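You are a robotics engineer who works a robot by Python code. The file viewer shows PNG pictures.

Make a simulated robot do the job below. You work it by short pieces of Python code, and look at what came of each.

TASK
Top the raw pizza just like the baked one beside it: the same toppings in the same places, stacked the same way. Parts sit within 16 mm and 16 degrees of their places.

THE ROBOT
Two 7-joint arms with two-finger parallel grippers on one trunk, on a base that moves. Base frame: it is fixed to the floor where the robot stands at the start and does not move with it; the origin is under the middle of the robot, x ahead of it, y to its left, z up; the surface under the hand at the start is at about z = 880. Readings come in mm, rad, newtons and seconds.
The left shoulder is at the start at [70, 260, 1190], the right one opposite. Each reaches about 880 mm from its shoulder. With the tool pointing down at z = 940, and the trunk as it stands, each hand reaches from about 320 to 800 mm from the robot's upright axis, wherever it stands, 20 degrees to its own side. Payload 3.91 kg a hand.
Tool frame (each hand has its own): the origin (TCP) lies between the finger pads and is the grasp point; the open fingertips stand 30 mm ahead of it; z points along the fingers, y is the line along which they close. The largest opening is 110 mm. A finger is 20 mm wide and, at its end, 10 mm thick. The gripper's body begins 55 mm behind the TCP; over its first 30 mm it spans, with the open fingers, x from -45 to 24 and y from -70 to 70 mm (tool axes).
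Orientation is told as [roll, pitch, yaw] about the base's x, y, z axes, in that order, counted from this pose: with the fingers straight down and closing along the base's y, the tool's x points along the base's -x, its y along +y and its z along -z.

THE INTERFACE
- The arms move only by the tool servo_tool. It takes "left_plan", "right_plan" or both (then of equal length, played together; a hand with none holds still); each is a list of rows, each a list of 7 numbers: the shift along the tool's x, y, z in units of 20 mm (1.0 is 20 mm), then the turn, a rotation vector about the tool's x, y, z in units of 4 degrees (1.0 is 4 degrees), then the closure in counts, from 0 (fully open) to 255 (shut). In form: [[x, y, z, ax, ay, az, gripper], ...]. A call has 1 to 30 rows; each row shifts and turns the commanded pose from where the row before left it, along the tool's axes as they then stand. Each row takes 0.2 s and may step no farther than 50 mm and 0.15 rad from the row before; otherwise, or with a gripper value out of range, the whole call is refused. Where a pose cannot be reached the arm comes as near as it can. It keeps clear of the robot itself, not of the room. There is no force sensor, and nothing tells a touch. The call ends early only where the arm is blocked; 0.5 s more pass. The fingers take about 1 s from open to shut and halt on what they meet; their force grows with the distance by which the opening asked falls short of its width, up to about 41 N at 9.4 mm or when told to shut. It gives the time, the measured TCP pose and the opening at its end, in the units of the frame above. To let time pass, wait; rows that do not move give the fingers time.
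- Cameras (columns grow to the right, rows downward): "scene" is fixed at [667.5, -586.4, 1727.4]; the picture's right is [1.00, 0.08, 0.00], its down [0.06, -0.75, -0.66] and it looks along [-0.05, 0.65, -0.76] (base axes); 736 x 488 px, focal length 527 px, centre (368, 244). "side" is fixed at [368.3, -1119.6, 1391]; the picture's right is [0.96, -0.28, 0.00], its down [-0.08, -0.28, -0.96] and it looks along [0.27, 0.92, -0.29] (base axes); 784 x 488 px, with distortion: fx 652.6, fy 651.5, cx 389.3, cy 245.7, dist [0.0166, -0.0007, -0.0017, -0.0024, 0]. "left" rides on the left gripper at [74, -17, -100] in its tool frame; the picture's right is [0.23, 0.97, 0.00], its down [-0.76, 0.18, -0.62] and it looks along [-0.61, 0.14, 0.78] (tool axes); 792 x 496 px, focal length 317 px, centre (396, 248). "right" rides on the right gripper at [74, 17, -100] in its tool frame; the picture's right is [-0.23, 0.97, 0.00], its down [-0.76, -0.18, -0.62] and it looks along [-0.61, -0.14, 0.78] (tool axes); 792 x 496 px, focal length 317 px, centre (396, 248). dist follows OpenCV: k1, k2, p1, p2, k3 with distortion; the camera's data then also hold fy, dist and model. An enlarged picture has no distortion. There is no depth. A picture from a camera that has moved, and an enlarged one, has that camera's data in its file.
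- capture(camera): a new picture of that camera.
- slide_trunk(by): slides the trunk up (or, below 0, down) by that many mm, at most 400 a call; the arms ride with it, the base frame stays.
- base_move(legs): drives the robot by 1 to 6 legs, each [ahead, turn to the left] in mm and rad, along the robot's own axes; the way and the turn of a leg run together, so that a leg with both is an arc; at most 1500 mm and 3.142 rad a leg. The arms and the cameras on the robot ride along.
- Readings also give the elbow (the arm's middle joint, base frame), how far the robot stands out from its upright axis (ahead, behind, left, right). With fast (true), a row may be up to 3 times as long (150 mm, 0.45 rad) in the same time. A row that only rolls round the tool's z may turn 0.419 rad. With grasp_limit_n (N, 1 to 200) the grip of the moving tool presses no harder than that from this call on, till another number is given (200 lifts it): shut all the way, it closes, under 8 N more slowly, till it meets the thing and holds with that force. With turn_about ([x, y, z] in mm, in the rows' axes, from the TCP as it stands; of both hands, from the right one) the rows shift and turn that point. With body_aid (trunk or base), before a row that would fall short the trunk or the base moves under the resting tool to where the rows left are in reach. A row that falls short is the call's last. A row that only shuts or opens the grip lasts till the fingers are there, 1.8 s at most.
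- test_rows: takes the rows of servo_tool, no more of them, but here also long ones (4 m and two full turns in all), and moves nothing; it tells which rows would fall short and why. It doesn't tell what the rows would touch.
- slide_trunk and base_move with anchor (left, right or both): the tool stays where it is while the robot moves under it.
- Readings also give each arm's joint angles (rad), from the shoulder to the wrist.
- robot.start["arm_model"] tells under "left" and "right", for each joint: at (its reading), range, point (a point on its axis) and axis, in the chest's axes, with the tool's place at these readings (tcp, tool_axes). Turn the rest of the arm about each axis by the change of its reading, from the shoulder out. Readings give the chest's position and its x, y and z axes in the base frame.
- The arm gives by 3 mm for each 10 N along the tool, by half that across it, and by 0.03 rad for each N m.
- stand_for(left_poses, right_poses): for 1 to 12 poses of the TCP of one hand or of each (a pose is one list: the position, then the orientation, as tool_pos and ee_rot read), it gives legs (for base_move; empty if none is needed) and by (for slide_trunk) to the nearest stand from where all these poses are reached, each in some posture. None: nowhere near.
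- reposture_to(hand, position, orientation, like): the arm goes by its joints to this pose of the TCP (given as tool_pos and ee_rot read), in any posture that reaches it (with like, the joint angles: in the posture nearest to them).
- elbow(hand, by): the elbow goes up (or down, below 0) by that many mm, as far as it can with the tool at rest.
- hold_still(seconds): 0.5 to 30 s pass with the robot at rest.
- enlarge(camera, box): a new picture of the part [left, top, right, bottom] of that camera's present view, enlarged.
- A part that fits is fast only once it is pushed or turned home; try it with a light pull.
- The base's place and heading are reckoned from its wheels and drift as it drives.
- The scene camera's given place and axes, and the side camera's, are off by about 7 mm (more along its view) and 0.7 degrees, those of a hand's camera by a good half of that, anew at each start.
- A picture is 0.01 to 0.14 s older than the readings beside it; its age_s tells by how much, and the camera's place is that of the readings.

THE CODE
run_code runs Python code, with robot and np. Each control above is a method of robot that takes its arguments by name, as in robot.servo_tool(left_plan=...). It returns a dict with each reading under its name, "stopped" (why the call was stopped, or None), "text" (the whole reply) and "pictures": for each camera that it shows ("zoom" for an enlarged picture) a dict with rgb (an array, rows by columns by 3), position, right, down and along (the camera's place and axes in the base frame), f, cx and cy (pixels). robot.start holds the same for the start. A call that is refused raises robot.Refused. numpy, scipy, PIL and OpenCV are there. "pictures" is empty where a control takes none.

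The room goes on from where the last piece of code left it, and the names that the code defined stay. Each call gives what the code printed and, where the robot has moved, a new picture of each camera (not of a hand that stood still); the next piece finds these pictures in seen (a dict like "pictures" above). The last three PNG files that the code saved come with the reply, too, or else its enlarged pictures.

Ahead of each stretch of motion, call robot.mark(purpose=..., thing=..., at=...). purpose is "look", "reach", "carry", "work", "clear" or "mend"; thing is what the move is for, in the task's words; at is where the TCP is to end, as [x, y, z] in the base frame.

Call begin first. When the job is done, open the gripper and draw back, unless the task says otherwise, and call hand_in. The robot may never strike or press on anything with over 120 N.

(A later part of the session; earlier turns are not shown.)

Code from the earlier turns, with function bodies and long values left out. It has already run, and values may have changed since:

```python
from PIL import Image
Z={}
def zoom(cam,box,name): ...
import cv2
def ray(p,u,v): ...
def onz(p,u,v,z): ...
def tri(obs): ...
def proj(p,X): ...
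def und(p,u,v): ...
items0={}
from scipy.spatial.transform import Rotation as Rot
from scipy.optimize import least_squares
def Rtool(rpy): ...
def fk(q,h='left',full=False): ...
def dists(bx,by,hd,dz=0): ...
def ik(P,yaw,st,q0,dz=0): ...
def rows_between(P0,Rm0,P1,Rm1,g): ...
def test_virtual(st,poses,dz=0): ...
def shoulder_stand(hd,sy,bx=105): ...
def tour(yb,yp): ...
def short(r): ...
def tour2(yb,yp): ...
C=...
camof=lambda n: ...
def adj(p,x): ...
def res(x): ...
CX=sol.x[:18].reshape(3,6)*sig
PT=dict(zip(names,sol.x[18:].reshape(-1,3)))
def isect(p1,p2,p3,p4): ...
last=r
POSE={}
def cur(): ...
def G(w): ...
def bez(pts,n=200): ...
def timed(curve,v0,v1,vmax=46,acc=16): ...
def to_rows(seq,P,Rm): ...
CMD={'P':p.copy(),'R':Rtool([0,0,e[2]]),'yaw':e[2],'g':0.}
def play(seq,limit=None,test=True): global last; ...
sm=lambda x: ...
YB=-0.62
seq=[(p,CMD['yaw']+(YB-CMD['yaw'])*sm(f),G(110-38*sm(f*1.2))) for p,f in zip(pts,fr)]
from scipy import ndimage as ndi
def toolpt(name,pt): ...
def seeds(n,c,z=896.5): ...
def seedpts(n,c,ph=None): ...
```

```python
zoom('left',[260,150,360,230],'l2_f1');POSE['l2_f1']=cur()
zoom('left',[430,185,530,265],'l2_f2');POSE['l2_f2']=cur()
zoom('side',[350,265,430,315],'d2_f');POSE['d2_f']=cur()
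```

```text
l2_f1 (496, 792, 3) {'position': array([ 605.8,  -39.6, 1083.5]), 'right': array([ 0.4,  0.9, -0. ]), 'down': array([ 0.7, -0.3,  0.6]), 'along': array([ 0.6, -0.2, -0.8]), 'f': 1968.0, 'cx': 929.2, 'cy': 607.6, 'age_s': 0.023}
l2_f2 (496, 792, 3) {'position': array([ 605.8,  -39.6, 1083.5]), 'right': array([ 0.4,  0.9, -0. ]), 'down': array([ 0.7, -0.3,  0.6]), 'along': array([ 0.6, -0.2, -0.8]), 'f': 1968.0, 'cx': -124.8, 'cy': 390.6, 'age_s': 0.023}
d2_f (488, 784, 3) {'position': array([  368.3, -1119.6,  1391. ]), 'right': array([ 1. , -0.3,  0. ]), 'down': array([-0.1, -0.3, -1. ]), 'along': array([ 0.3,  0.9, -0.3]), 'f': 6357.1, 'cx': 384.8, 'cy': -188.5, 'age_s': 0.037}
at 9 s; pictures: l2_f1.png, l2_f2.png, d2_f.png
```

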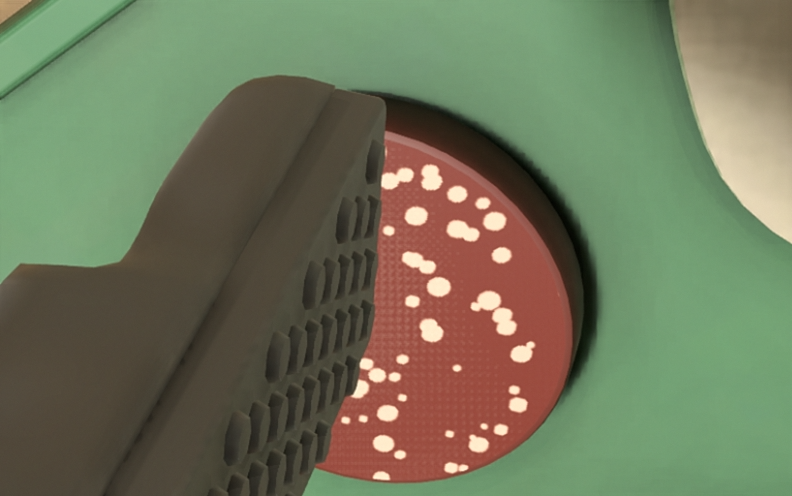

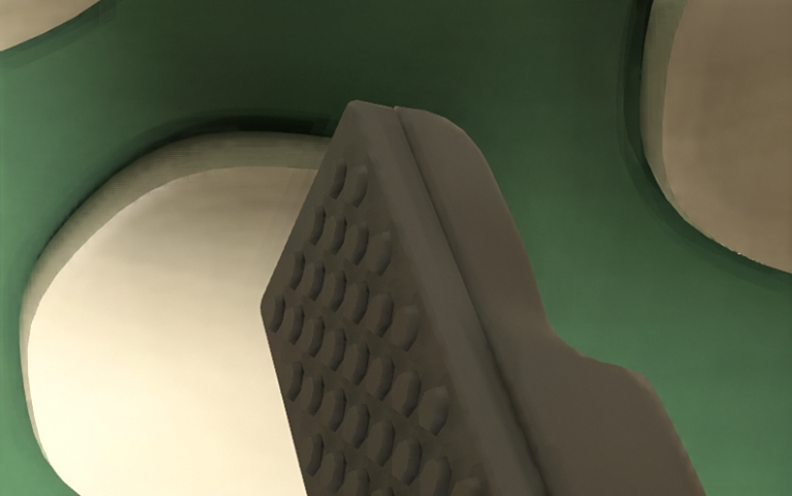

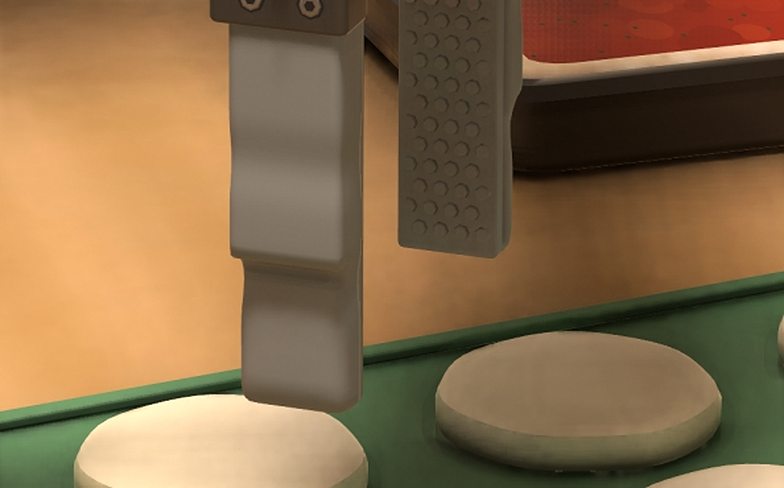

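```python
def seeds(n,c,z=896.5):
    p=Z[n];im=p['rgb'].astype(float)
    if n[0]=='s': p=adj(p,CX[0])
    ring=np.array([proj(p,[c[0]+21*np.cos(a),c[1]+21*np.sin(a),z]) for a in np.linspace(0,6.28,40)])
    m=np.zeros(im.shape[:2],np.uint8);cv2.fillPoly(m,[ring.astype(np.int32)],1)
    sc_=(np.minimum(im[...,0],im[...,1])-im[...,2])*(im[...,0]>im[...,1])
    v=sc_[m>0]
    w=np.clip(sc_-(np.median(v)+0.45*(v.max()-np.median(v))),0,None)*m
    ys,xs=np.nonzero(w);W=np.array([onz(p,x,y,z)[:2] for x,y in zip(xs,ys)]);ww=w[ys,xs]
    return xs,ys,W,ww
C2={k:list(v) for k,v in C.items() if k not in('t1','t2','t3','c1','c4','c5')}
for t,ns in (('t1',['s_b2','d_board','d2_fing','l_board','l1_board','l2_b']),('t2',['s_b2','d_board','l_board','l1_board']),('t3',['s_b3','d_board','l1_board'])):
    for n in ns:
        c,p0,out=seedpts(n,PT[t],0.2);print(t,n,c,round(np.degrees(p0),1))
        for i,o in enumerate(out):
            if t=='t1' and n=='l1_board' and i==2: continue
            C2.setdefault(f'{t}_{i}',[]).append((n,*o))
C2['o1'].append(('l1_board',124,168));C2['o2'].append(('l1_board',176.5,222));C2['o3'].append(('l1_board',224.5,271))
C2['y1'].append(('l1_board',571,204));C2['y2'].append(('l1_board',411,228))
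C2['m1'].append(('l1_board',480,271));C2['m2'].append(('l1_board',399,335));C2['m3'].append(('l1_board',330,374))
C2['bc_far']=[('s_board',447,25),('d_board',390,66),('d2_fing',674,185),('l_board',577,479),('l2_b',760,322)]
C2['bc_near']=[('s_board',574,431),('d_board',762,297),('l_board',39,454),('l1_board',316,448)]
FING=[('l2_f1',72.8,1,-1,385,99,3),('l2_f1',72.8,-1,-1,374,325,8),('l2_f2',72.8,1,1,353,99,3),('l2_f2',72.8,-1,1,260,305,3),
('d2_f',72.8,1,1,398,246,2),('d2_f',72.8,-1,1,495,259,2),('d2_f',72.8,-1,-1,363,398,3),
('d1_fing',110.1,1,1,445,320,1.5),('d1_fing',110.1,-1,1,493,326,1.5),('d1_fing',110.1,-1,-1,293,402,1.5),
('l_board',110.1,1,-1,594,262,2),('l_board',110.1,-1,-1,595,352,3),('l_raw',110.1,1,1,758,39,3),('l_raw',110.1,-1,1,700,150,3)]
p0=(np.array(robot.start['left_tool_pos']),np.array(robot.start['left_ee_rot']))
for n in ('l_board','l_raw','l_baked','l_bk1'): POSE[n]=p0
CAMP=np.array([74,-17,-100.])
# nominal hand camera axes in the tool frame, from the given pictures
RC=np.mean([Rtool(POSE[n][1]).T@np.array([Z[n]['right'],Z[n]['down'],Z[n]['along']]).T for n in ('l_board','l1_board','l2_a')],0)
RC=Rot.from_matrix(RC).as_matrix();print(RC.T.round(3).tolist(),[Rtool(POSE[n][1]).T@(Z[n]['position']-POSE[n][0]) for n in ('l_board','l1_board','l2_a')])
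def handcam(p,P,Rm,m):
    q=dict(p);Rr=Rm@Rot.from_rotvec(m[3:6]).as_matrix()@RC
    q['position']=P+Rm@(CAMP+m[:3]);q['right'],q['down'],q['along']=Rr.T
    return q
def vid(n): return 0 if n[1]=='_' else int(n[1:].split('_')[0])
def bundle(C2,FING,nv,verbose=True):
    names=list(C2)
    X0=np.array([tri([(Z[n],u,v) for n,u,v in C2[k]])[0] for k in names])
    sg=np.r_[[5,5,5,.007,.007,.009]*2,[2.5,2.5,2.5,.004,.004,.004],[1.5,0.7],[4,4,.6,.001,.001,.006],[.5,.5,.5,.001,.001,.001]*(nv-1)]
    used=sorted({n for k in names for n,_,_ in C2[k]}|{f[0] for f in FING})
    def cams(y):
        out={};tp={}
        for n in used:
            if n in POSE:
                d=y[20+6*vid(n):26+6*vid(n)];P,e=POSE[n]
                tp[n]=(P+d[:3],Rot.from_rotvec(d[3:]).as_matrix()@Rtool(e))
            out[n]=handcam(Z[n],*tp[n],y[12:18]) if n[0]=='l' else adj(Z[n],y[:6] if n[0]=='s' else y[6:12])
        return out,tp
    ng=len(sg)
    def res(x):
        y=x[:ng]*sg;X=x[ng:].reshape(-1,3);r=[x[:ng]];cs,tp=cams(y)
        for k,P in zip(names,X):
            s=0.5 if k[0]=='t' or k[:3]=='raw' else 1.5
            for n,u,v in C2[k]: r.append((proj(cs[n],P)-[u,v])/s)
        for n,w,xs,s,u,v,sg_ in FING:
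            P=tp[n][0]+tp[n][1]@np.array([xs*(10+y[19]),s*(w/2+y[18]),30]);r.append((proj(cs[n],P)-[u,v])/sg_)
        return np.concatenate(r)
    sol=least_squares(res,np.r_[np.zeros(ng),X0.ravel()],loss='soft_l1')
    y=sol.x[:ng]*sg;cov=np.linalg.inv(sol.jac.T@sol.jac);sdv=np.sqrt(np.diag(cov))
    if verbose:
        print('scene',y[:3],y[3:6]*1000,'side',y[6:9],y[9:12]*1000,'hand',y[12:15],y[15:18]*1000,'+-',sdv[12:15]*2.5,'fing',y[18:20]);print(y[20:].reshape(-1,6)*[1,1,1,1000,1000,1000])
        print('rms',sol.fun[ng:].std(),'finger res',sol.fun[-2*len(FING):])
    return y,dict(zip(names,sol.x[ng:].reshape(-1,3))),dict(zip(names,sdv[ng:].reshape(-1,3)))
Y,PT2,SD=bundle(C2,FING,3)
for k in PT2:
    if k[0]!='t' or k[-1]=='0': print(k,PT2[k],SD[k])
```

```text
t1 s_b2 [ 749.7 -126.5] 10.3
t1 d_board [ 749.3 -122.9] 9.3
t1 d2_fing [ 750.1 -123.1] 9.8
t1 l_board [ 749.7 -129.7] 9.6
t1 l1_board [ 750.9 -124.5] 10.3
t1 l2_b [ 748.7 -127.9] 10.1
t2 s_b2 [ 813.6 -115.8] 10.4
t2 d_board [ 814.5 -111.1] 9.5
t2 l_board [ 813.7 -119.3] 9.5
t2 l1_board [ 814.3 -113.3] 10.2
t3 s_b3 [ 824.5 -215.4] 20.4
t3 d_board [ 825.  -212.6] 19.9
t3 l1_board [ 825.1 -213.2] 20.0
[[0.229, 0.973, 0.0], [-0.761, 0.179, -0.623], [-0.607, 0.142, 0.782]] [array([ 74.5, -16. , -99.2]), array([ 73.4, -16.1, -97.9]), array([ 74.5, -18.3, -98.9])]
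scene [-2.2  2.9  4.5] [ 3.1 -3.  -4.1] side [ 1.   0.3 -0.7] [-0.9 -2.   0.6] hand [-0.2  3.5  2.2] [ 2.4 -0.1  1.5] +- [0.5 0.3 0.6] fing [ 1.  -0.3]
[[-0.9  3.1 -0.  -0.1  0.   5.2]
 [ 0.2 -0.2 -0.2  0.1  0.1 -0.6]
 [-0.2  0.1  0.2 -0.3 -0.1  0.2]]
rms 0.42158920535779715 finger res [ 0.3 -0.2 -0.5  1.5 -0.5 -0.2  0.3 -0.1  0.7 -0.1  0.5 -0.4  0.   0.3  0.3 -2.4 -0.3 -0.  -0.3  0.3 -0.2  0.1  0.4  0.   0.1 -0.5 -0.2 -0.6]
rawA [878.3 377.4 899. ] [1.3 1.4 1.2]
rawB [880.8 286.  898.7] [1.1 1.2 1.1]
s1 [ 684.2 -135.2  895.7] [0.7 0.7 0.8]
o1 [ 697.9 -260.2  900.2] [0.7 0.7 1.1]
o2 [ 737.1 -253.5  900.5] [0.7 0.7 1.1]
o3 [ 776.7 -246.8  900.4] [0.8 0.8 1.1]
y1 [867.3 -96.4 894. ] [0.8 0.8 1. ]
y2 [ 824.8 -162.3  893.8] [0.8 0.7 0.9]
m1 [ 873.2 -141.6  893.4] [0.9 0.8 1. ]
m2 [ 881.  -187.9  893.8] [0.9 0.8 1. ]
m3 [ 878.5 -228.   893.9] [0.9 0.8 0.9]
bo_mid [572.2 373.7 925.8] [1.2 1.7 1.2]
bo_far [479.5 464.6 926.3] [1.4 2.  1.4]
bo_near [473.  289.3 926. ] [1.1 1.9 1.3]
by_near [522.5 330.9 904.7] [1.2 1.6 1.2]
by_far [525.6 418.6 904.9] [1.3 1.8 1.3]
bm_near [568.7 285.3 919.1] [1.  1.4 1.1]
bm_far [575.3 460.8 919.1] [1.4 1.9 1.4]
bm_mid [476.4 376.2 919.6] [1.3 2.2 1.4]
t1_0 [ 764.1 -122.2  896.7] [0.6 0.5 0.6]
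t2_0 [ 828.1 -111.5  896.7] [0.7 0.6 0.7]
t3_0 [ 838.3 -208.9  896.8] [0.7 0.6 0.8]
bc_far [865.4  96.5 890.7] [1. 1. 1.]
bc_near [ 925.3 -255.2  890.8] [1.1 0.9 1. ]
at 9 s; pictures: none, as the robot has not moved
```

```python
def cam(n,Yv=None):
    Yv=Y if Yv is None else Yv
    if n[0]=='l':
        d=Yv[20+6*vid(n):26+6*vid(n)];P,e=POSE[n]
        if len(d)<6: d=np.zeros(6)
        return handcam(Z[n],P+d[:3],Rot.from_rotvec(d[3:]).as_matrix()@Rtool(e),Yv[12:18])
    return adj(Z[n],Yv[:6] if n[0]=='s' else Yv[6:12])
def ortho(p,x0,x1,y0,y1,z,res=0.25):
    xs=np.arange(x0,x1,res);ys=np.arange(y1,y0,-res);X,Yy=np.meshgrid(xs,ys)
    D=np.stack([X,Yy,np.full_like(X,z)],-1)-p['position'];zz=D@p['along']
    u=p['cx']+p['f']*(D@p['right'])/zz;v=p['cy']+p['f']*(D@p['down'])/zz
    return cv2.remap(p['rgb'],u.astype(np.float32),v.astype(np.float32),cv2.INTER_LINEAR)
ZT=896.7
o1=ortho(cam('s_b1'),620,880,-110,80,ZT,.33);o2=ortho(cam('l2_a'),620,880,-110,80,ZT,.33)
Image.fromarray(np.vstack([o1,o2])).save('a.png')
def outline(img,x0,y1,res,thr):
    m=ndi.binary_opening(img[...,0]>thr,iterations=2);lab,n=ndi.label(m);out=[]
    for i in range(1,n+1):
        mm=ndi.binary_fill_holes(lab==i);A=mm.sum()*res*res
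        if 1800<A<3300:
            c=max(cv2.findContours(mm.astype(np.uint8),cv2.RETR_EXTERNAL,cv2.CHAIN_APPROX_NONE)[0],key=len)[:,0].astype(float)
            yy,xx=np.nonzero(mm);out.append((np.array([x0+xx.mean()*res,y1-yy.mean()*res]),np.c_[x0+c[:,0]*res,y1-c[:,1]*res],A))
    return out
CH=outline(o1,620,80,.33,200)
for c,pl,A in CH:
    d=pl-c;print(c,'dia',round(2*np.sqrt(A/np.pi),1),'widths',[round(np.ptp(d@[np.cos(a),np.sin(a)]),1) for a in np.radians(np.arange(9.7,189,15))])
# overlay in the side view
im=cv2.resize(Z['d2_fing']['rgb'],None,fx=1.6,fy=1.6,interpolation=cv2.INTER_CUBIC);p=cam('d2_fing')
t1=np.mean([PT2[f't1_{i}'] for i in range(6)],0)
for z,col in ((ZT,(0,0,255)),(887,(255,0,255))):
    for c,pl,A in CH:
        for x,y in pl[::12]: cv2.circle(im,tuple(((proj(p,[x,y,z])+.5)*1.6).astype(int)),1,col,-1)
    for a in np.linspace(0,6.28,40): cv2.circle(im,tuple(((proj(p,[t1[0]+23*np.cos(a),t1[1]+23*np.sin(a),z])+.5)*1.6).astype(int)),1,col,-1)
Image.fromarray(im[280:]).save('b.png')
```

```text
[824.6  39.9] dia 56.4 widths [np.float64(56.5), np.float64(56.7), np.float64(56.4), np.float64(56.6), np.float64(56.7), np.float64(56.9), np.float64(56.7), np.float64(56.4), np.float64(56.3), np.float64(56.4), np.float64(56.6), np.float64(56.7)]
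[745.7  26.6] dia 56.5 widths [np.float64(56.8), np.float64(56.6), np.float64(56.6), np.float64(56.6), np.float64(56.8), np.float64(56.9), np.float64(56.9), np.float64(56.5), np.float64(56.4), np.float64(56.4), np.float64(56.8), np.float64(56.7)]
[666.9  13.4] dia 56.5 widths [np.float64(56.7), np.float64(56.6), np.float64(56.6), np.float64(56.6), np.float64(56.6), np.float64(56.9), np.float64(57.0), np.float64(56.6), np.float64(56.4), np.float64(56.4), np.float64(56.7), np.float64(56.8)]
[837.5 -37. ] dia 56.6 widths [np.float64(56.7), np.float64(56.7), np.float64(56.6), np.float64(56.8), np.float64(56.7), np.float64(56.8), np.float64(56.8), np.float64(56.5), np.float64(56.4), np.float64(56.6), np.float64(56.7), np.float64(56.9)]
[758.7 -50.3] dia 56.5 widths [np.float64(56.5), np.float64(56.5), np.float64(56.4), np.float64(56.7), np.float64(56.6), np.float64(56.8), np.float64(56.8), np.float64(56.6), np.float64(56.4), np.float64(56.5), np.float64(56.8), np.float64(56.8)]
[679.8 -63.6] dia 56.5 widths [np.float64(56.6), np.float64(56.6), np.float64(56.5), np.float64(56.7), np.float64(56.8), np.float64(56.9), np.float64(56.8), np.float64(56.6), np.float64(56.4), np.float64(56.4), np.float64(56.7), np.float64(56.7)]
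at 9 s; pictures: a.png, b.png
```

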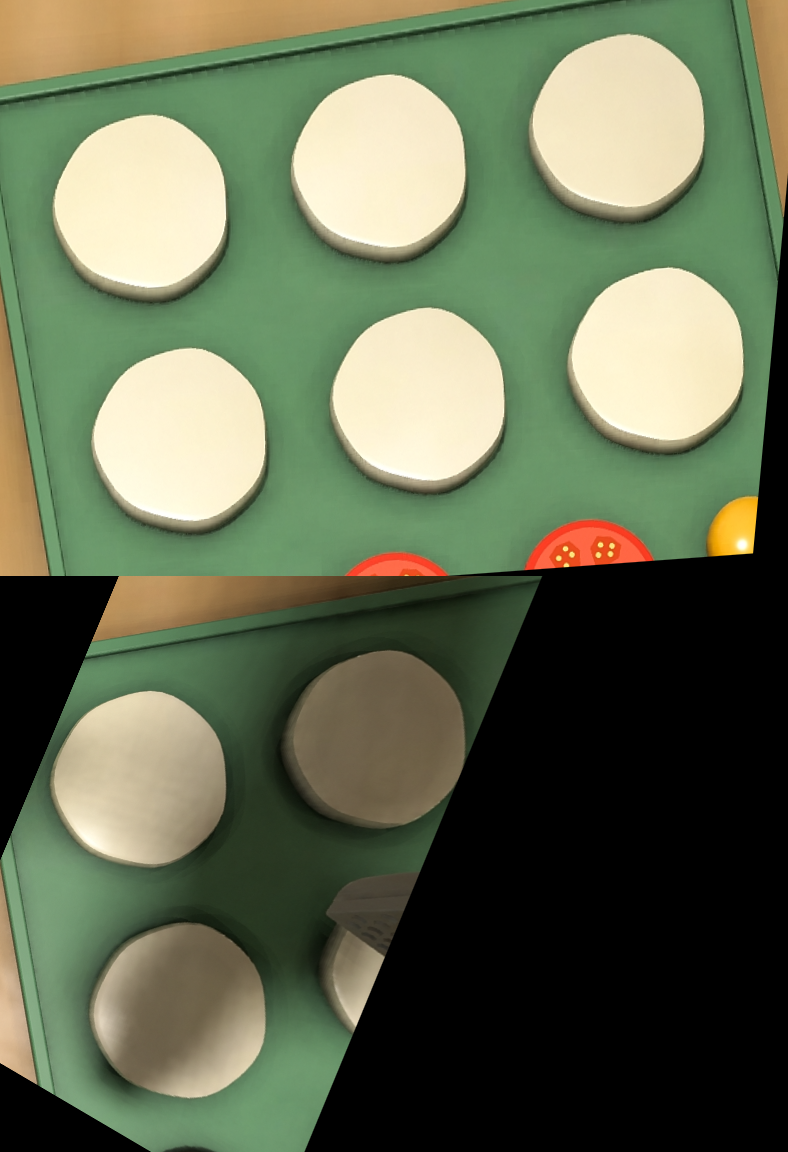

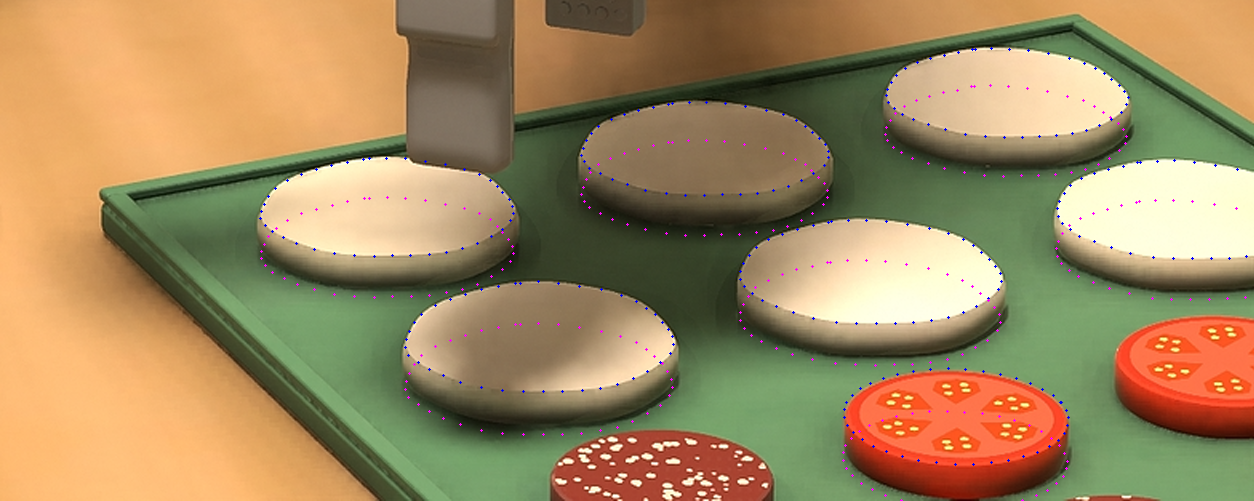

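```python
IT={}
for c,pl,A in CH:
    k=min(['c1','c2','c3','c4','c5','c6'],key=lambda k:np.linalg.norm(items0[k][:2]-c));IT[k]=c.copy()
for t in ('t1','t2','t3'): IT[t]=np.mean([PT2[f'{t}_{i}'] for i in range(6)],0)[:2]
for k in ('o1','o2','o3','y1','y2','m1','m2','m3'): IT[k]=PT2[k][:2].copy()
IT['s1']=onz(cam('s_b2'),118,204,896.3)[:2];IT['s2']=onz(cam('s_b3'),101.5,126,896.3)[:2];IT['s3']=onz(cam('s_b3'),279,110,896.3)[:2]
print(IT)
CMD['P']=CMD['P']+np.array([-1.0,-2.0,-0.5]);CMD['R']=Rtool([-0.001,0,YB-0.003])
T=np.r_[IT['c4'],919.8]
pts,fr=timed(bez([CMD['P'],T+[0,0,30],T]),10,4,acc=12)
robot.mark(purpose='reach',thing='first cheese slice',at=T.tolist())
r=play([(p,YB,G(72)) for p in pts])
zoom('side',[350,295,430,345],'d3_f');POSE['d3_f']=cur()
```

```text
{'c3': array([824.6,  39.9]), 'c2': array([745.7,  26.6]), 'c1': array([666.9,  13.4]), 'c6': array([837.5, -37. ]), 'c5': array([758.7, -50.3]), 'c4': array([679.8, -63.6]), 't1': array([ 751. , -124.6]), 't2': array([ 815. , -113.8]), 't3': array([ 825.8, -213.4]), 'o1': array([ 697.9, -260.2]), 'o2': array([ 737.1, -253.5]), 'o3': array([ 776.7, -246.8]), 'y1': array([867.3, -96.4]), 'y2': array([ 824.8, -162.3]), 'm1': array([ 873.2, -141.6]), 'm2': array([ 881. , -187.9]), 'm3': array([ 878.5, -228. ]), 's1': array([ 684.4, -135.4]), 's2': array([ 697.5, -200.1]), 's3': array([ 761.9, -189.2])}
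t 10.6 rows 4 at [680.1 -65.2 920.6] err [ 0.3 -1.6  0.8] rot mrad [-1.  1.  4.] w 72.8 q [1.59, 1.13, -2.13, 2.02, -1.08, -0.21, 2.75] elb [737.1, 136.1, 1299.1] chest z 1311.8 
d3_f (488, 784, 3) {'position': array([  368.3, -1119.6,  1391. ]), 'right': array([ 1. , -0.3,  0. ]), 'down': array([-0.1, -0.3, -1. ]), 'along': array([ 0.3,  0.9, -0.3]), 'f': 6357.1, 'cx': 384.4, 'cy': -481.3, 'age_s': 0.034}
at 11 s; pictures: scene, left, side, d3_f.png
```

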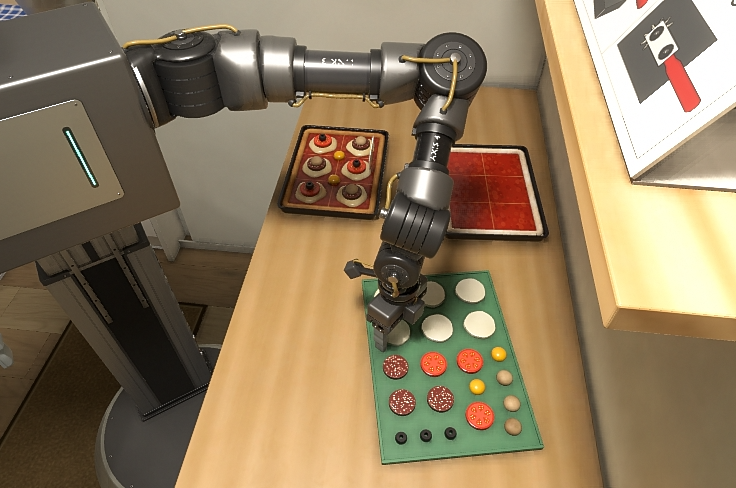

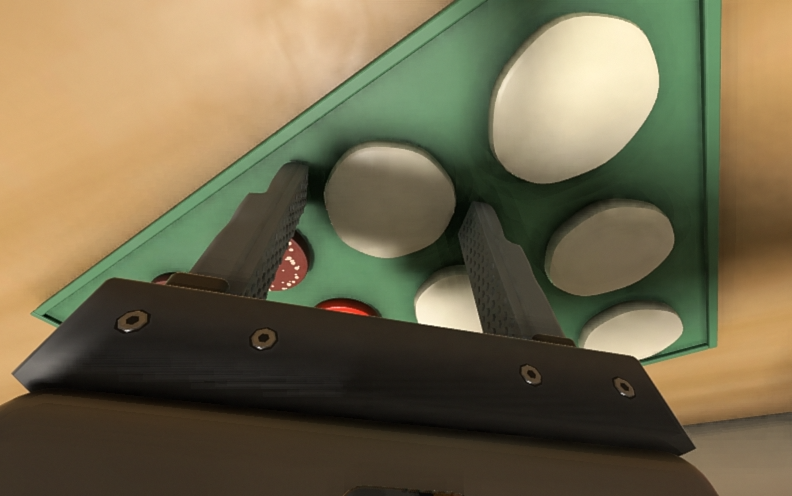

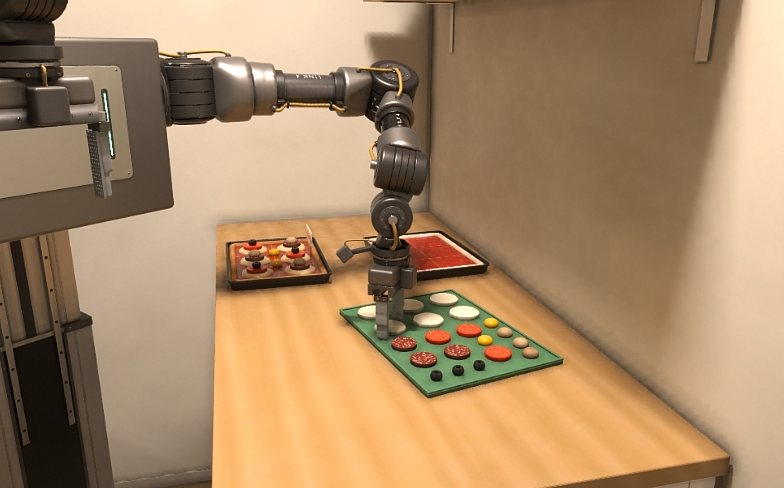

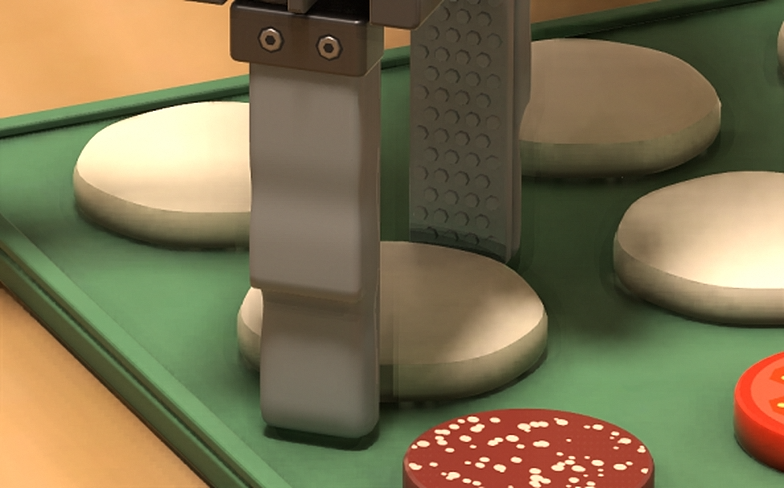

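```python
def pizza(A,B):
    global PC,PEX,PEY,PYAW
    PC=(A+B)[:2]/2;PEY=(A-B)[:2]/np.linalg.norm((A-B)[:2]);PEX=np.array([PEY[1],-PEY[0]]);PYAW=np.arctan2(PEX[1],PEX[0])
pizza(PT2['rawA'],PT2['rawB'])
def cell(i,j): return PC+PEX*48*i+PEY*87.3*j
def arc(A,B,top,v0=7,v1=5):
    A=np.array(A,float);B=np.array(B,float)
    zc=(top-(A[2]+B[2])/8)/0.75
    return timed(bez([A,[A[0],A[1],zc],[B[0],B[1],zc],B]),v0,v1)
T=CMD['P']-[0,0,0.8]
r=play([(T,YB,G(72)),(T,YB,255)],limit=10,test=False)
if 50<r['left_gripper_width']<60:
    YP=-0.76
    B=np.r_[cell(-1,1),965.]
    robot.mark(purpose='carry',thing='first cheese slice',at=[*cell(-1,1),930])
    pts,fr=arc(CMD['P'],B,1005)
    r=play([(p,YB+(YP-YB)*sm((f-.1)/.8),255) for p,f in zip(pts,fr)])
    zoom('left',[150,30,650,345],'l4_a');POSE['l4_a']=cur()
    zoom('side',[355,180,495,290],'d4_a');POSE['d4_a']=cur()
```

```text
t 12.4 rows 2 at [680.5 -65.1 920.4] err [ 0.7 -1.5  1.4] rot mrad [-3.  1.  6.] w 56.9 q [1.59, 1.13, -2.13, 2.02, -1.07, -0.21, 2.74] elb [737.1, 136.1, 1299.1] chest z 1311.8 
t 15.9 rows 15 at [826.8 419.  967.6] err [-2.4  1.4  2.6] rot mrad [1. 1. 4.] w 56.9 q [1.15, 1.87, -1.88, 1.13, -0.95, 0.4, 1.14] elb [616.2, 372.4, 1340.1] chest z 1314.4 
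l4_a (496, 792, 3) {'position': array([ 761.7,  457.3, 1065.5]), 'right': array([0.5, 0.9, 0. ]), 'down': array([ 0.7, -0.4,  0.6]), 'along': array([ 0.5, -0.3, -0.8]), 'f': 499.8, 'cx': 389.7, 'cy': 343.3, 'age_s': 0.039}
d4_a (488, 784, 3) {'position': array([  368.3, -1119.6,  1391. ]), 'right': array([ 1. , -0.3,  0. ]), 'down': array([-0.1, -0.3, -1. ]), 'along': array([ 0.3,  0.9, -0.3]), 'f': 2892.6, 'cx': 233.4, 'cy': 291.3, 'age_s': 0.019}
at 16 s; pictures: scene, left, side, l4_a.png, d4_a.png
```

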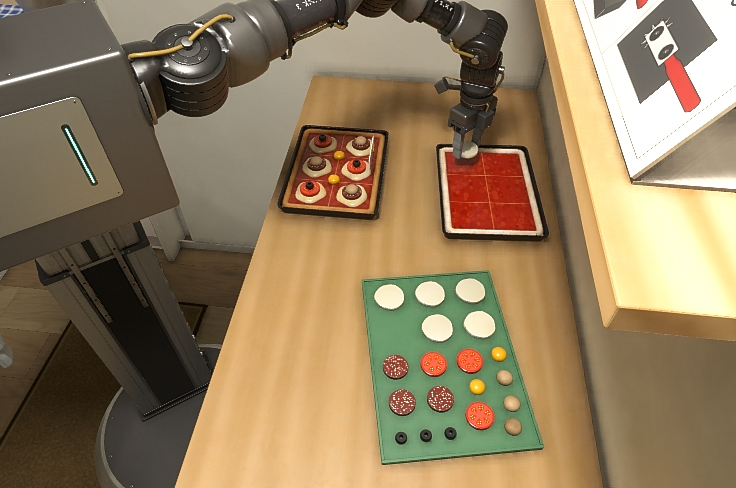

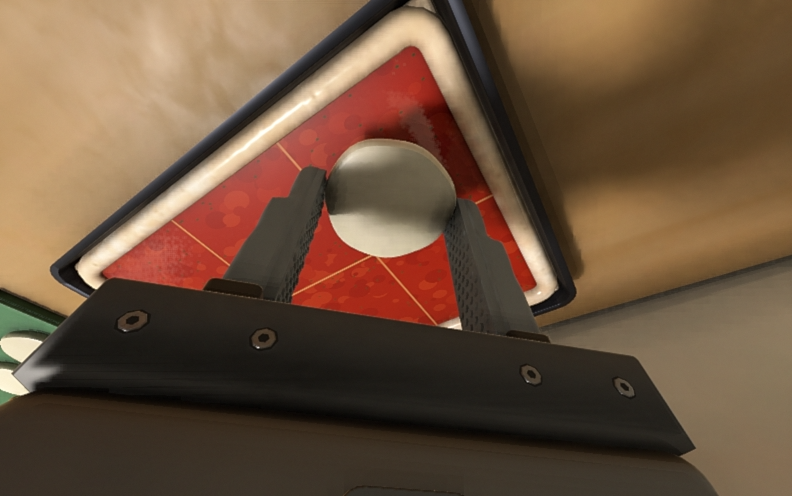

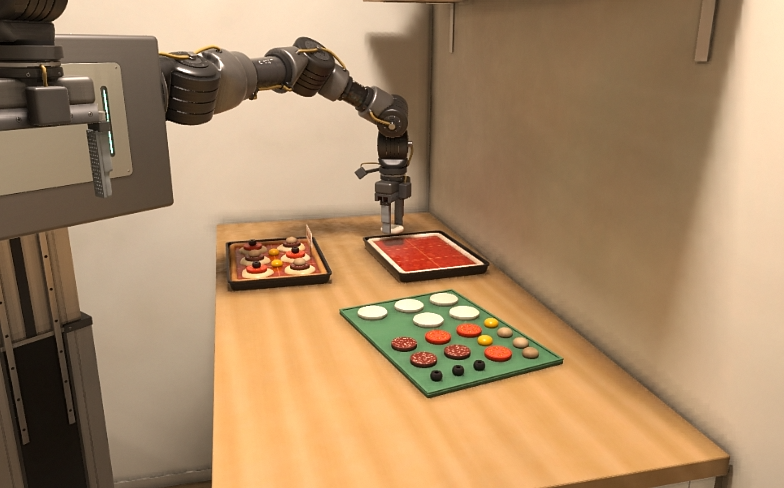

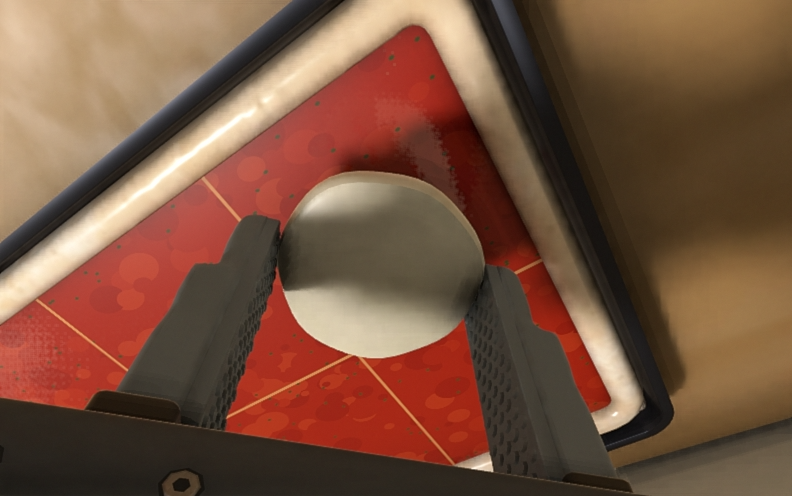

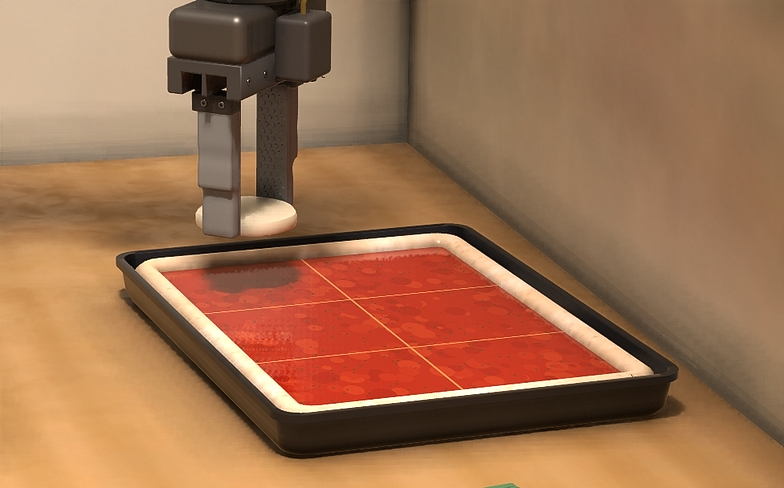

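```python
def fitline(n,a,b,half=6):
    im=Z[n]['rgb'].astype(float)[...,1];a=np.array(a,float);b=np.array(b,float);d=(b-a)/np.linalg.norm(b-a);nn=np.array([-d[1],d[0]]);pts=[]
    for t in np.linspace(0.08,0.92,25):
        c=a+(b-a)*t;s=np.linspace(-half,half,41);v=ndi.map_coordinates(im,[c[1]+s*nn[1],c[0]+s*nn[0]],order=1)
        w=np.clip(v-(v.max()+np.median(v))/2,0,None);pts.append(c+nn*(w@s)/w.sum())
    pts=np.array(pts);m=pts.mean(0);v=np.linalg.svd(pts-m)[2][0];return m-40*v,m+40*v
lA=fitline('l4_a',(364,362),(452,463));lA2=fitline('l4_a',(202,177),(240,220));lB=fitline('l4_a',(37,298),(128,370));lM=fitline('l4_a',(227,417),(350,356));lM2=fitline('l4_a',(517,273),(542,261))
mid=lambda l:(l[0]+l[1])/2
xa=isect(mid(lA),mid(lA2),mid(lM),mid(lM2));print(xa)
C2['rawA']=C['rawA']+[('l4_a',*xa)]
FING2=FING+[('d4_a',56.9,-1,-1,241,235,1.5)]
Y,PT2,SD=bundle(C2,FING2,5)
for k in ('rawA','rawB','t1_0','o1'): print(k,PT2[k],SD[k])
c4=cam('l4_a')
for z in (896,898,900):
    a=onz(c4,*xa,z);m1,m2=onz(c4,*mid(lM),z),onz(c4,*mid(lM2),z);ey=(m2-m1)/np.linalg.norm(m2-m1)
    print(z,a,'spacing',(a-onz(c4,*mid(lB),z))@ey,'yaw',np.degrees(np.arctan2(-ey[0],ey[1])))
```

```text
[355.5 352.2]
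scene [-1.   3.7  4.3] [ 2.3 -2.2 -1.5] side [ 3.3  0.3 -0. ] [-1.6 -1.2  3. ] hand [-0.5  3.4  2.4] [ 3.   0.5 -0.6] +- [0.5 0.3 0.5] fing [ 0.9 -0.3]
[[-2.5  2.6 -0.3 -0.1  0.2  5.8]
 [ 0.2 -0.1 -0.2  0.   0.2 -0.2]
 [-0.9 -0.   0.1 -0.3 -0.1  0.3]
 [ 0.  -0.   0.   0.  -0.  -0. ]
 [ 0.4  0.   0.3 -0.  -0.2  0.1]]
rms 0.429956360595607 finger res [ 0.5 -0.6 -0.4  1.2 -0.6  0.1  0.1 -0.   1.1 -0.2  0.7 -0.4 -0.1  0.3  0.4 -2.4 -0.4 -0.  -0.5  0.3 -0.2 -0.3  0.3 -0.3  0.1 -0.3 -0.2 -0.5  0.4 -0. ]
rawA [876.  377.4 898.4] [0.7 0.6 0.8]
rawB [878.9 286.1 898.2] [0.7 0.6 0.7]
t1_0 [ 763.4 -122.1  896.5] [0.6 0.5 0.5]
o1 [ 697.6 -260.1  900.2] [0.8 0.7 1. ]
896 [877.5 376.3 896. ] spacing 93.60165024562495 yaw 2.1866548104712313
898 [876.2 377.3 898. ] spacing 92.49746312431844 yaw 2.186654810471239
900 [874.9 378.2 900. ] spacing 91.39327600301193 yaw 2.1866548104711905
at 16 s; pictures: none, as the robot has not moved
```

```python
A_,B_=PT2['rawA'].copy(),PT2['rawB'].copy();pizza(A_,B_);print(PC,np.degrees(PYAW))
for k in IT: IT[k]=IT[k]+[-0.6,0.1]
CMD['P']=CMD['P']+np.array([-1.8,1.0,2.0]);CMD['R']=Rot.from_rotvec([0,0.0007,0.003]).as_matrix()@CMD['R']
T=np.r_[cell(-1,1),931.0]
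pts,fr=timed(bez([CMD['P'],T+[0,0,15],T]),8,3,acc=10)
r=play([(p,YP,255) for p in pts])
zoom('side',[360,215,440,265],'d5_a');POSE['d5_a']=cur()
```

```text
[877.5 331.8] 1.8104425717264478
t 16.9 rows 3 at [828.7 419.1 930.8] err [ 2.   1.6 -0.2] rot mrad [1. 1. 6.] w 56.9 q [1.21, 1.81, -2.06, 1.1, -0.81, 0.43, 1.2] elb [625.5, 363.2, 1325.0] chest z 1314.4 
d5_a (488, 784, 3) {'position': array([  368.3, -1119.6,  1391. ]), 'right': array([ 1. , -0.3,  0. ]), 'down': array([-0.1, -0.3, -1. ]), 'along': array([ 0.3,  0.9, -0.3]), 'f': 6367.4, 'cx': 287.2, 'cy': 299.6, 'age_s': 0.034}
at 17 s; pictures: scene, left, side, d5_a.png
```

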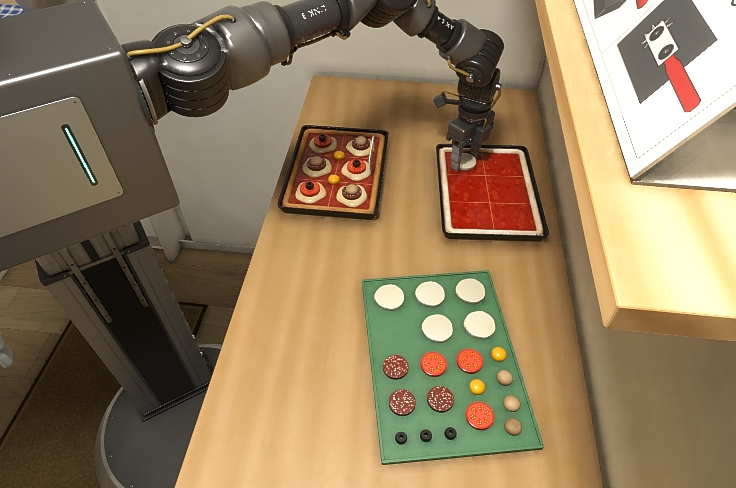

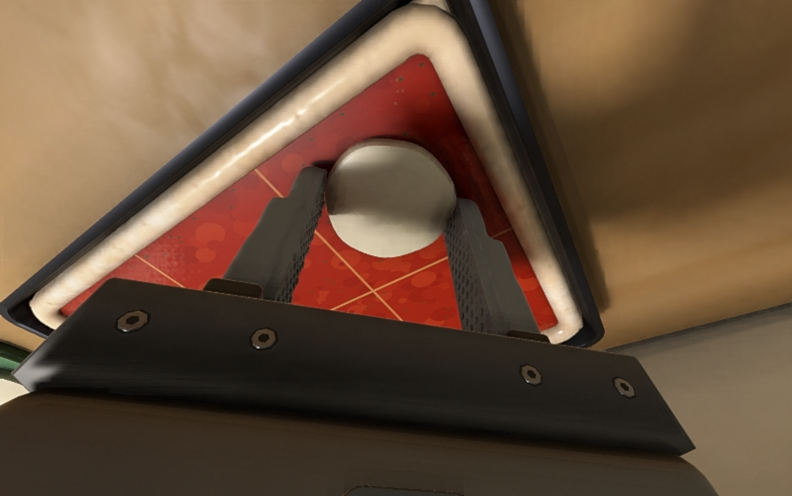

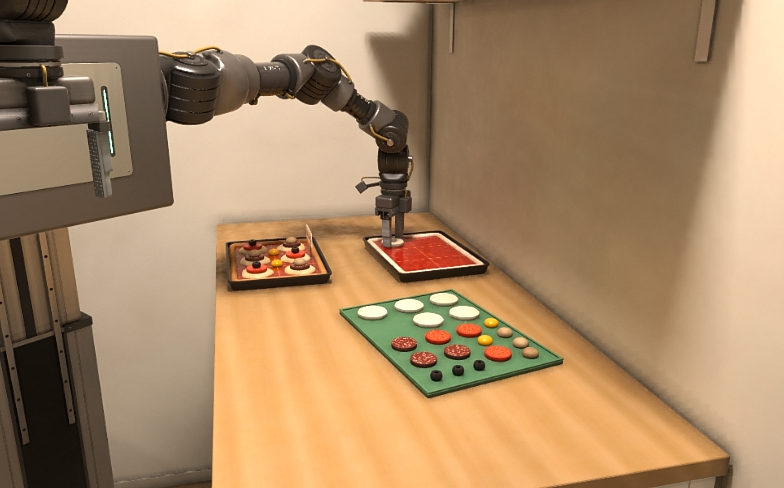

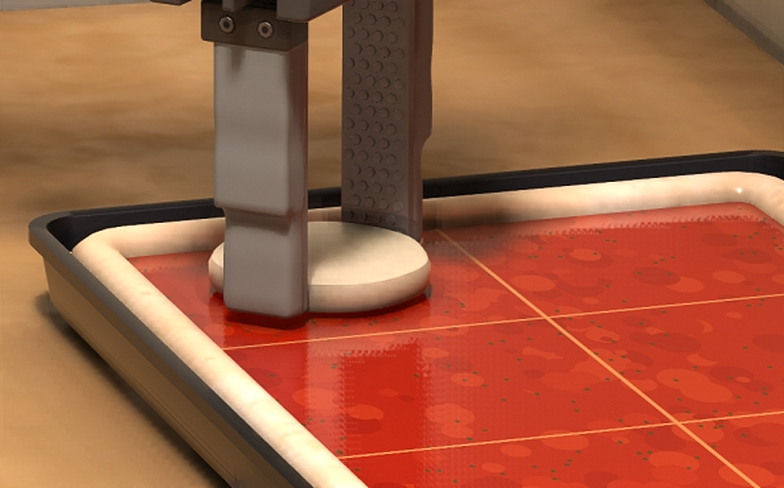

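```python
RAD={'c':29,'t':23,'s':23,'o':9.5,'y':15,'m':15.5}
NAME={'c':'cheese slice','t':'tomato slice','s':'salami slice','o':'olive','y':'yellow cherry tomato','m':'mushroom'}
cb=cam('s_board');BC=np.array([onz(cb,u,v,890.8)[:2] for u,v in [(152,46),(447,25),(574,431),(197,467)]]);print(BC)
left_items={k for k in IT if k!='c4'}
def clearance(k,yaw,w):
    ey=np.array([-np.sin(yaw),np.cos(yaw)]);ex=np.array([np.cos(yaw),np.sin(yaw)]);best=(99,None)
    for s in (-1,1):
        c=IT[k]+ey*s*(w/2+5.5)
        for o in left_items-{k}:
            d=IT[o]-c;v=np.hypot(max(abs(d@ex)-10.5,0),max(abs(d@ey)-5.5,0))-RAD[o[0]];best=min(best,(v,o))
        for i in range(4):
            e=BC[(i+1)%4]-BC[i];n=np.array([e[1],-e[0]])/np.linalg.norm(e)
            v=(c-BC[i])@n-4-10.5*abs(n@ex)-5.5*abs(n@ey);best=min(best,(v,'rim'))
    return round(float(best[0]),1),best[1]
OPEN={'c':69,'t':58,'s':58,'o':32,'y':42,'m':43}
for k in ('c5','c1','c2','c6','c3'): print(k,[(y,clearance(k,y,69)) for y in (-0.62,-0.8,-0.95,-1.1)])
def settle(gain=0.5):
    p,e=cur();CMD['P']=CMD['P']+gain*(p-CMD['P'])
    CMD['R']=Rot.from_rotvec(gain*Rot.from_matrix(Rtool(e)@CMD['R'].T).as_rotvec()).as_matrix()@CMD['R']
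HIST=[]
def go(seq,**kw):
    b=(CMD['P'].copy(),CMD['R'].copy(),*cur());r=play(seq,**kw);HIST.append((b,seq[-1],cur()));return r
def grip_only(g,limit=None):
    global last
    kw={'grasp_limit_n':limit} if limit else {}
    last=robot.servo_tool(left_plan=[[0,0,0,0,0,0,float(g)]],**kw);CMD['g']=g
    print('grip t',last['time_s'],'w',last['left_gripper_width'],'at',cur()[0],last['stopped'] or '')
    return last['left_gripper_width']
ZPICK=919.6
def release(k,w):
    robot.mark(purpose='clear',thing=NAME[k[0]],at=CMD['P'].tolist());grip_only(G(w))
def reach(k,yaw,top=985,w=None,z=None):
    w=w or OPEN[k[0]];T=np.r_[IT[k],z or ZPICK];settle()
    robot.mark(purpose='reach',thing=NAME[k[0]],at=T.tolist())
    pts,fr=arc(CMD['P'],T,top,v0=6,v1=2.5);y0,g0=CMD['yaw'],CMD['g']
    return go([(p,y0+(yaw-y0)*sm((f-.12)/.72),G(w) if f>0.2 else g0) for p,f in zip(pts,fr)])
release('c4',66)
r=reach('c5',-0.7)
```

```text
[[ 609.2   53.2]
 [ 864.3   95.7]
 [ 924.  -253.6]
 [ 668.2 -297. ]]
c5 [(-0.62, (9.8, 't1')), (-0.8, (11.4, 'c6')), (-0.95, (7.0, 'c6')), (-1.1, (4.6, 'c6'))]
c1 [(-0.62, (5.0, 'rim')), (-0.8, (2.2, 'rim')), (-0.95, (0.2, 'rim')), (-1.1, (-0.9, 'rim'))]
c2 [(-0.62, (4.9, 'rim')), (-0.8, (9.9, 'rim')), (-0.95, (7.0, 'c1')), (-1.1, (4.6, 'c1'))]
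c6 [(-0.62, (5.6, 'rim')), (-0.8, (1.9, 'rim')), (-0.95, (-0.2, 'rim')), (-1.1, (-1.3, 'rim'))]
c3 [(-0.62, (4.7, 'rim')), (-0.8, (1.6, 'rim')), (-0.95, (-0.4, 'rim')), (-1.1, (-1.5, 'rim'))]
grip t 17.5 w 66.1 at [828.3 419.1 931.1] 
t 20.8 rows 14 at [758.1 -50.9 918.4] err [ 0.  -0.7 -1.2] rot mrad [2. 0. 4.] w 69.4 q [1.22, 1.21, -1.57, 1.73, -1.27, -0.18, 2.33] elb [724.9, 167.1, 1260.4] chest z 1316.0
at 21 s; pictures: scene, left, side
```

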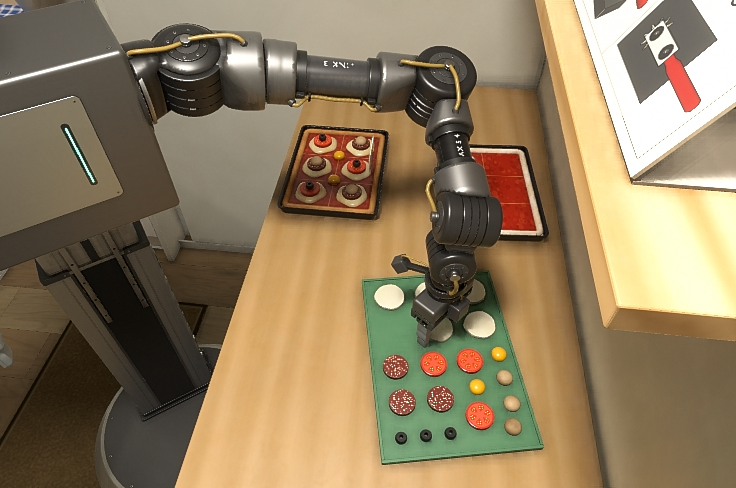

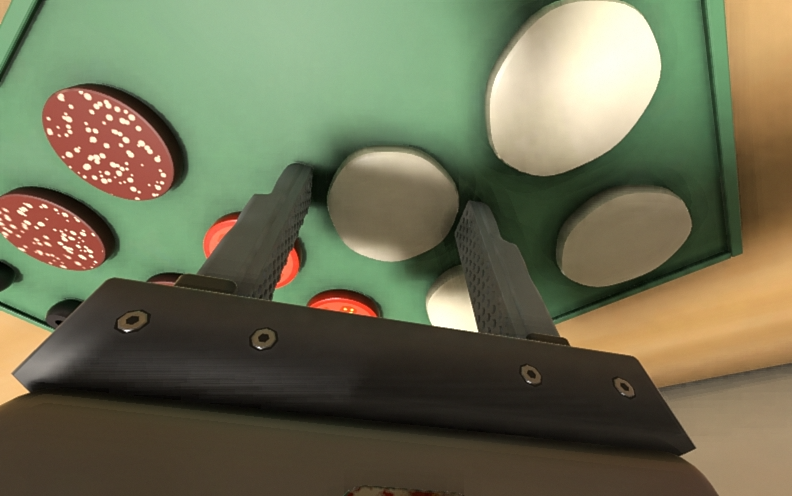

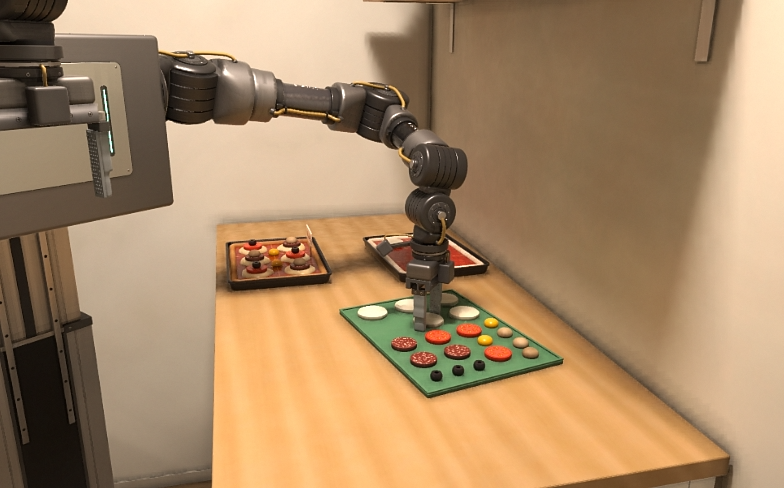

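```python
ZB,ZS=888.0,898.6
WID={'c':(52,60),'t':(41,49),'s':(41,49),'o':(14,22),'y':(24,33),'m':(25,34)}
def grasp(k,limit=10):
    global ZG
    w=grip_only(255,limit);ZG=cur()[0][2]
    if not WID[k[0]][0]<w<WID[k[0]][1]: raise RuntimeError('unexpected width %s'%w)
    left_items.discard(k);return w
def carry(k,xy,zsurf,yaw,top=990):
    T=np.r_[xy,zsurf+ZG-ZB+0.2];w0=last['left_gripper_width'];settle()
    robot.mark(purpose='carry',thing=NAME[k[0]],at=T.tolist())
    pts,fr=arc(CMD['P'],T,top,v0=6,v1=2.5);y0=CMD['yaw']
    r=go([(p,y0+(yaw-y0)*sm((f-.12)/.72),255) for p,f in zip(pts,fr)])
    if abs(r['left_gripper_width']-w0)>2: raise RuntimeError('width changed')
    return cur()[0]-T
grasp('c5')
err=carry('c5',cell(1,1),ZS,-0.84)
zoom('side',[380,215,460,265],'d6_a');POSE['d6_a']=cur()
```

```text
grip t 22.2 w 56.6 at [758.3 -51.2 918.6] 
t 25.7 rows 15 at [925.6 420.7 929.2] err [ 2.9  0.2 -0.2] rot mrad [ 0. -3.  1.] w 56.6 q [0.63, 1.38, -1.99, 0.28, -0.47, 1.08, 1.34] elb [684.1, 263.2, 1227.0] chest z 1314.2 
d6_a (488, 784, 3) {'position': array([  368.3, -1119.6,  1391. ]), 'right': array([ 1. , -0.3,  0. ]), 'down': array([-0.1, -0.3, -1. ]), 'along': array([ 0.3,  0.9, -0.3]), 'f': 6367.4, 'cx': 91.8, 'cy': 299.6, 'age_s': 0.027}
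at 26 s; pictures: scene, left, side, d6_a.png
```

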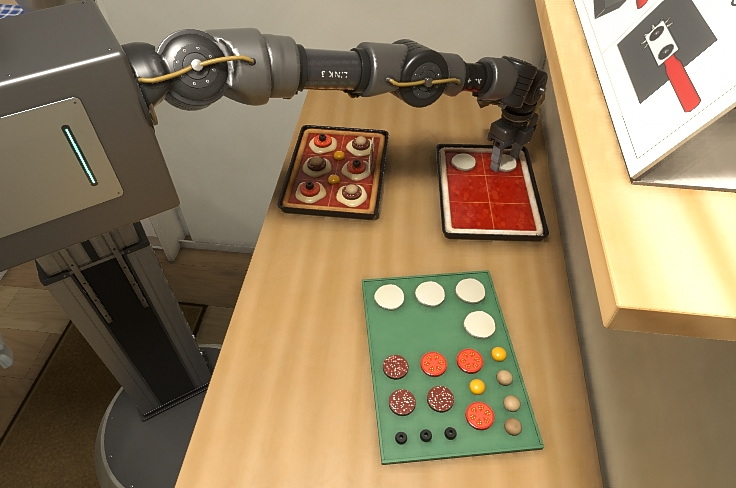

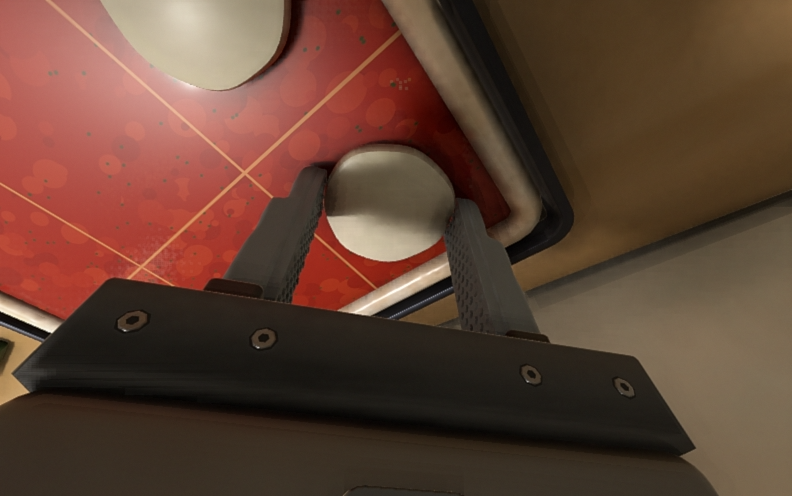

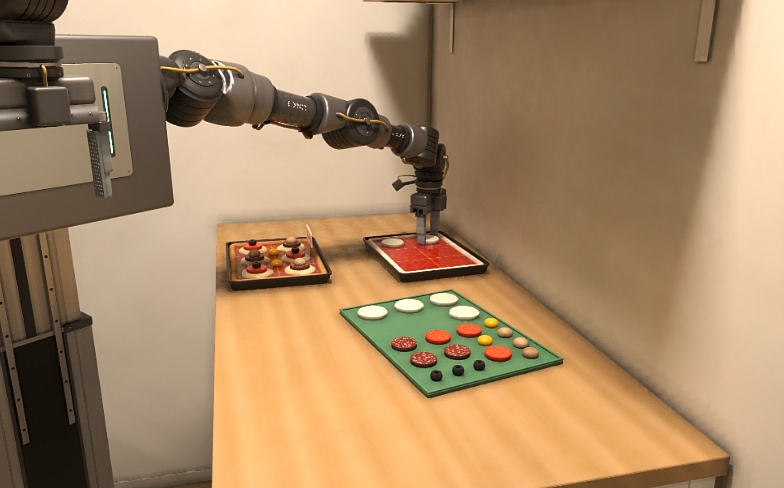

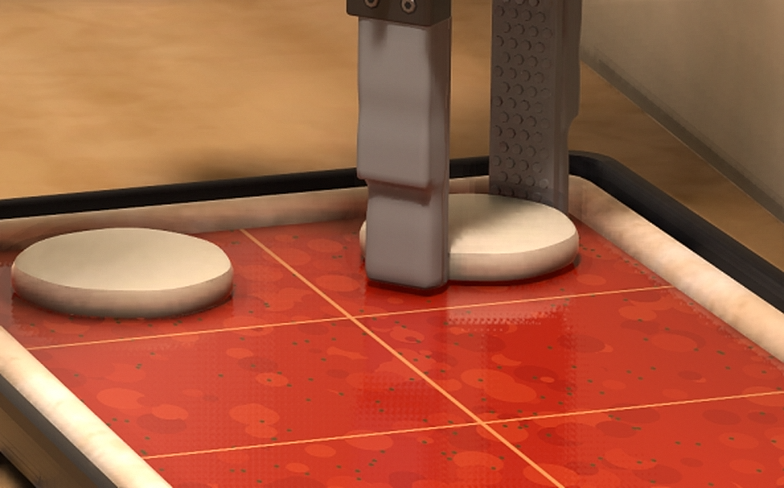

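```python
PLACED={'c4':np.array([828.5,419.1]),'c5':cur()[0][:2]}
release('c5',63)
print([(y,clearance('c2',y,69)) for y in (-0.7,-0.8)])
ZPICK=920.0
r=reach('c2',-0.8)
```

```text
grip t 26.3 w 62.9 at [925.2 420.6 929. ] 
[(-0.7, (7.0, 'rim')), (-0.8, (9.9, 'rim'))]
t 29.4 rows 13 at [743.2  27.5 919.1] err [-1.9  0.8 -0.9] rot mrad [ 0.  1. -3.] w 68.8 q [1.22, 1.41, -1.67, 1.89, -1.16, -0.19, 2.16] elb [705.5, 234.3, 1284.8] chest z 1316.7
at 29 s; pictures: scene, left, side
```

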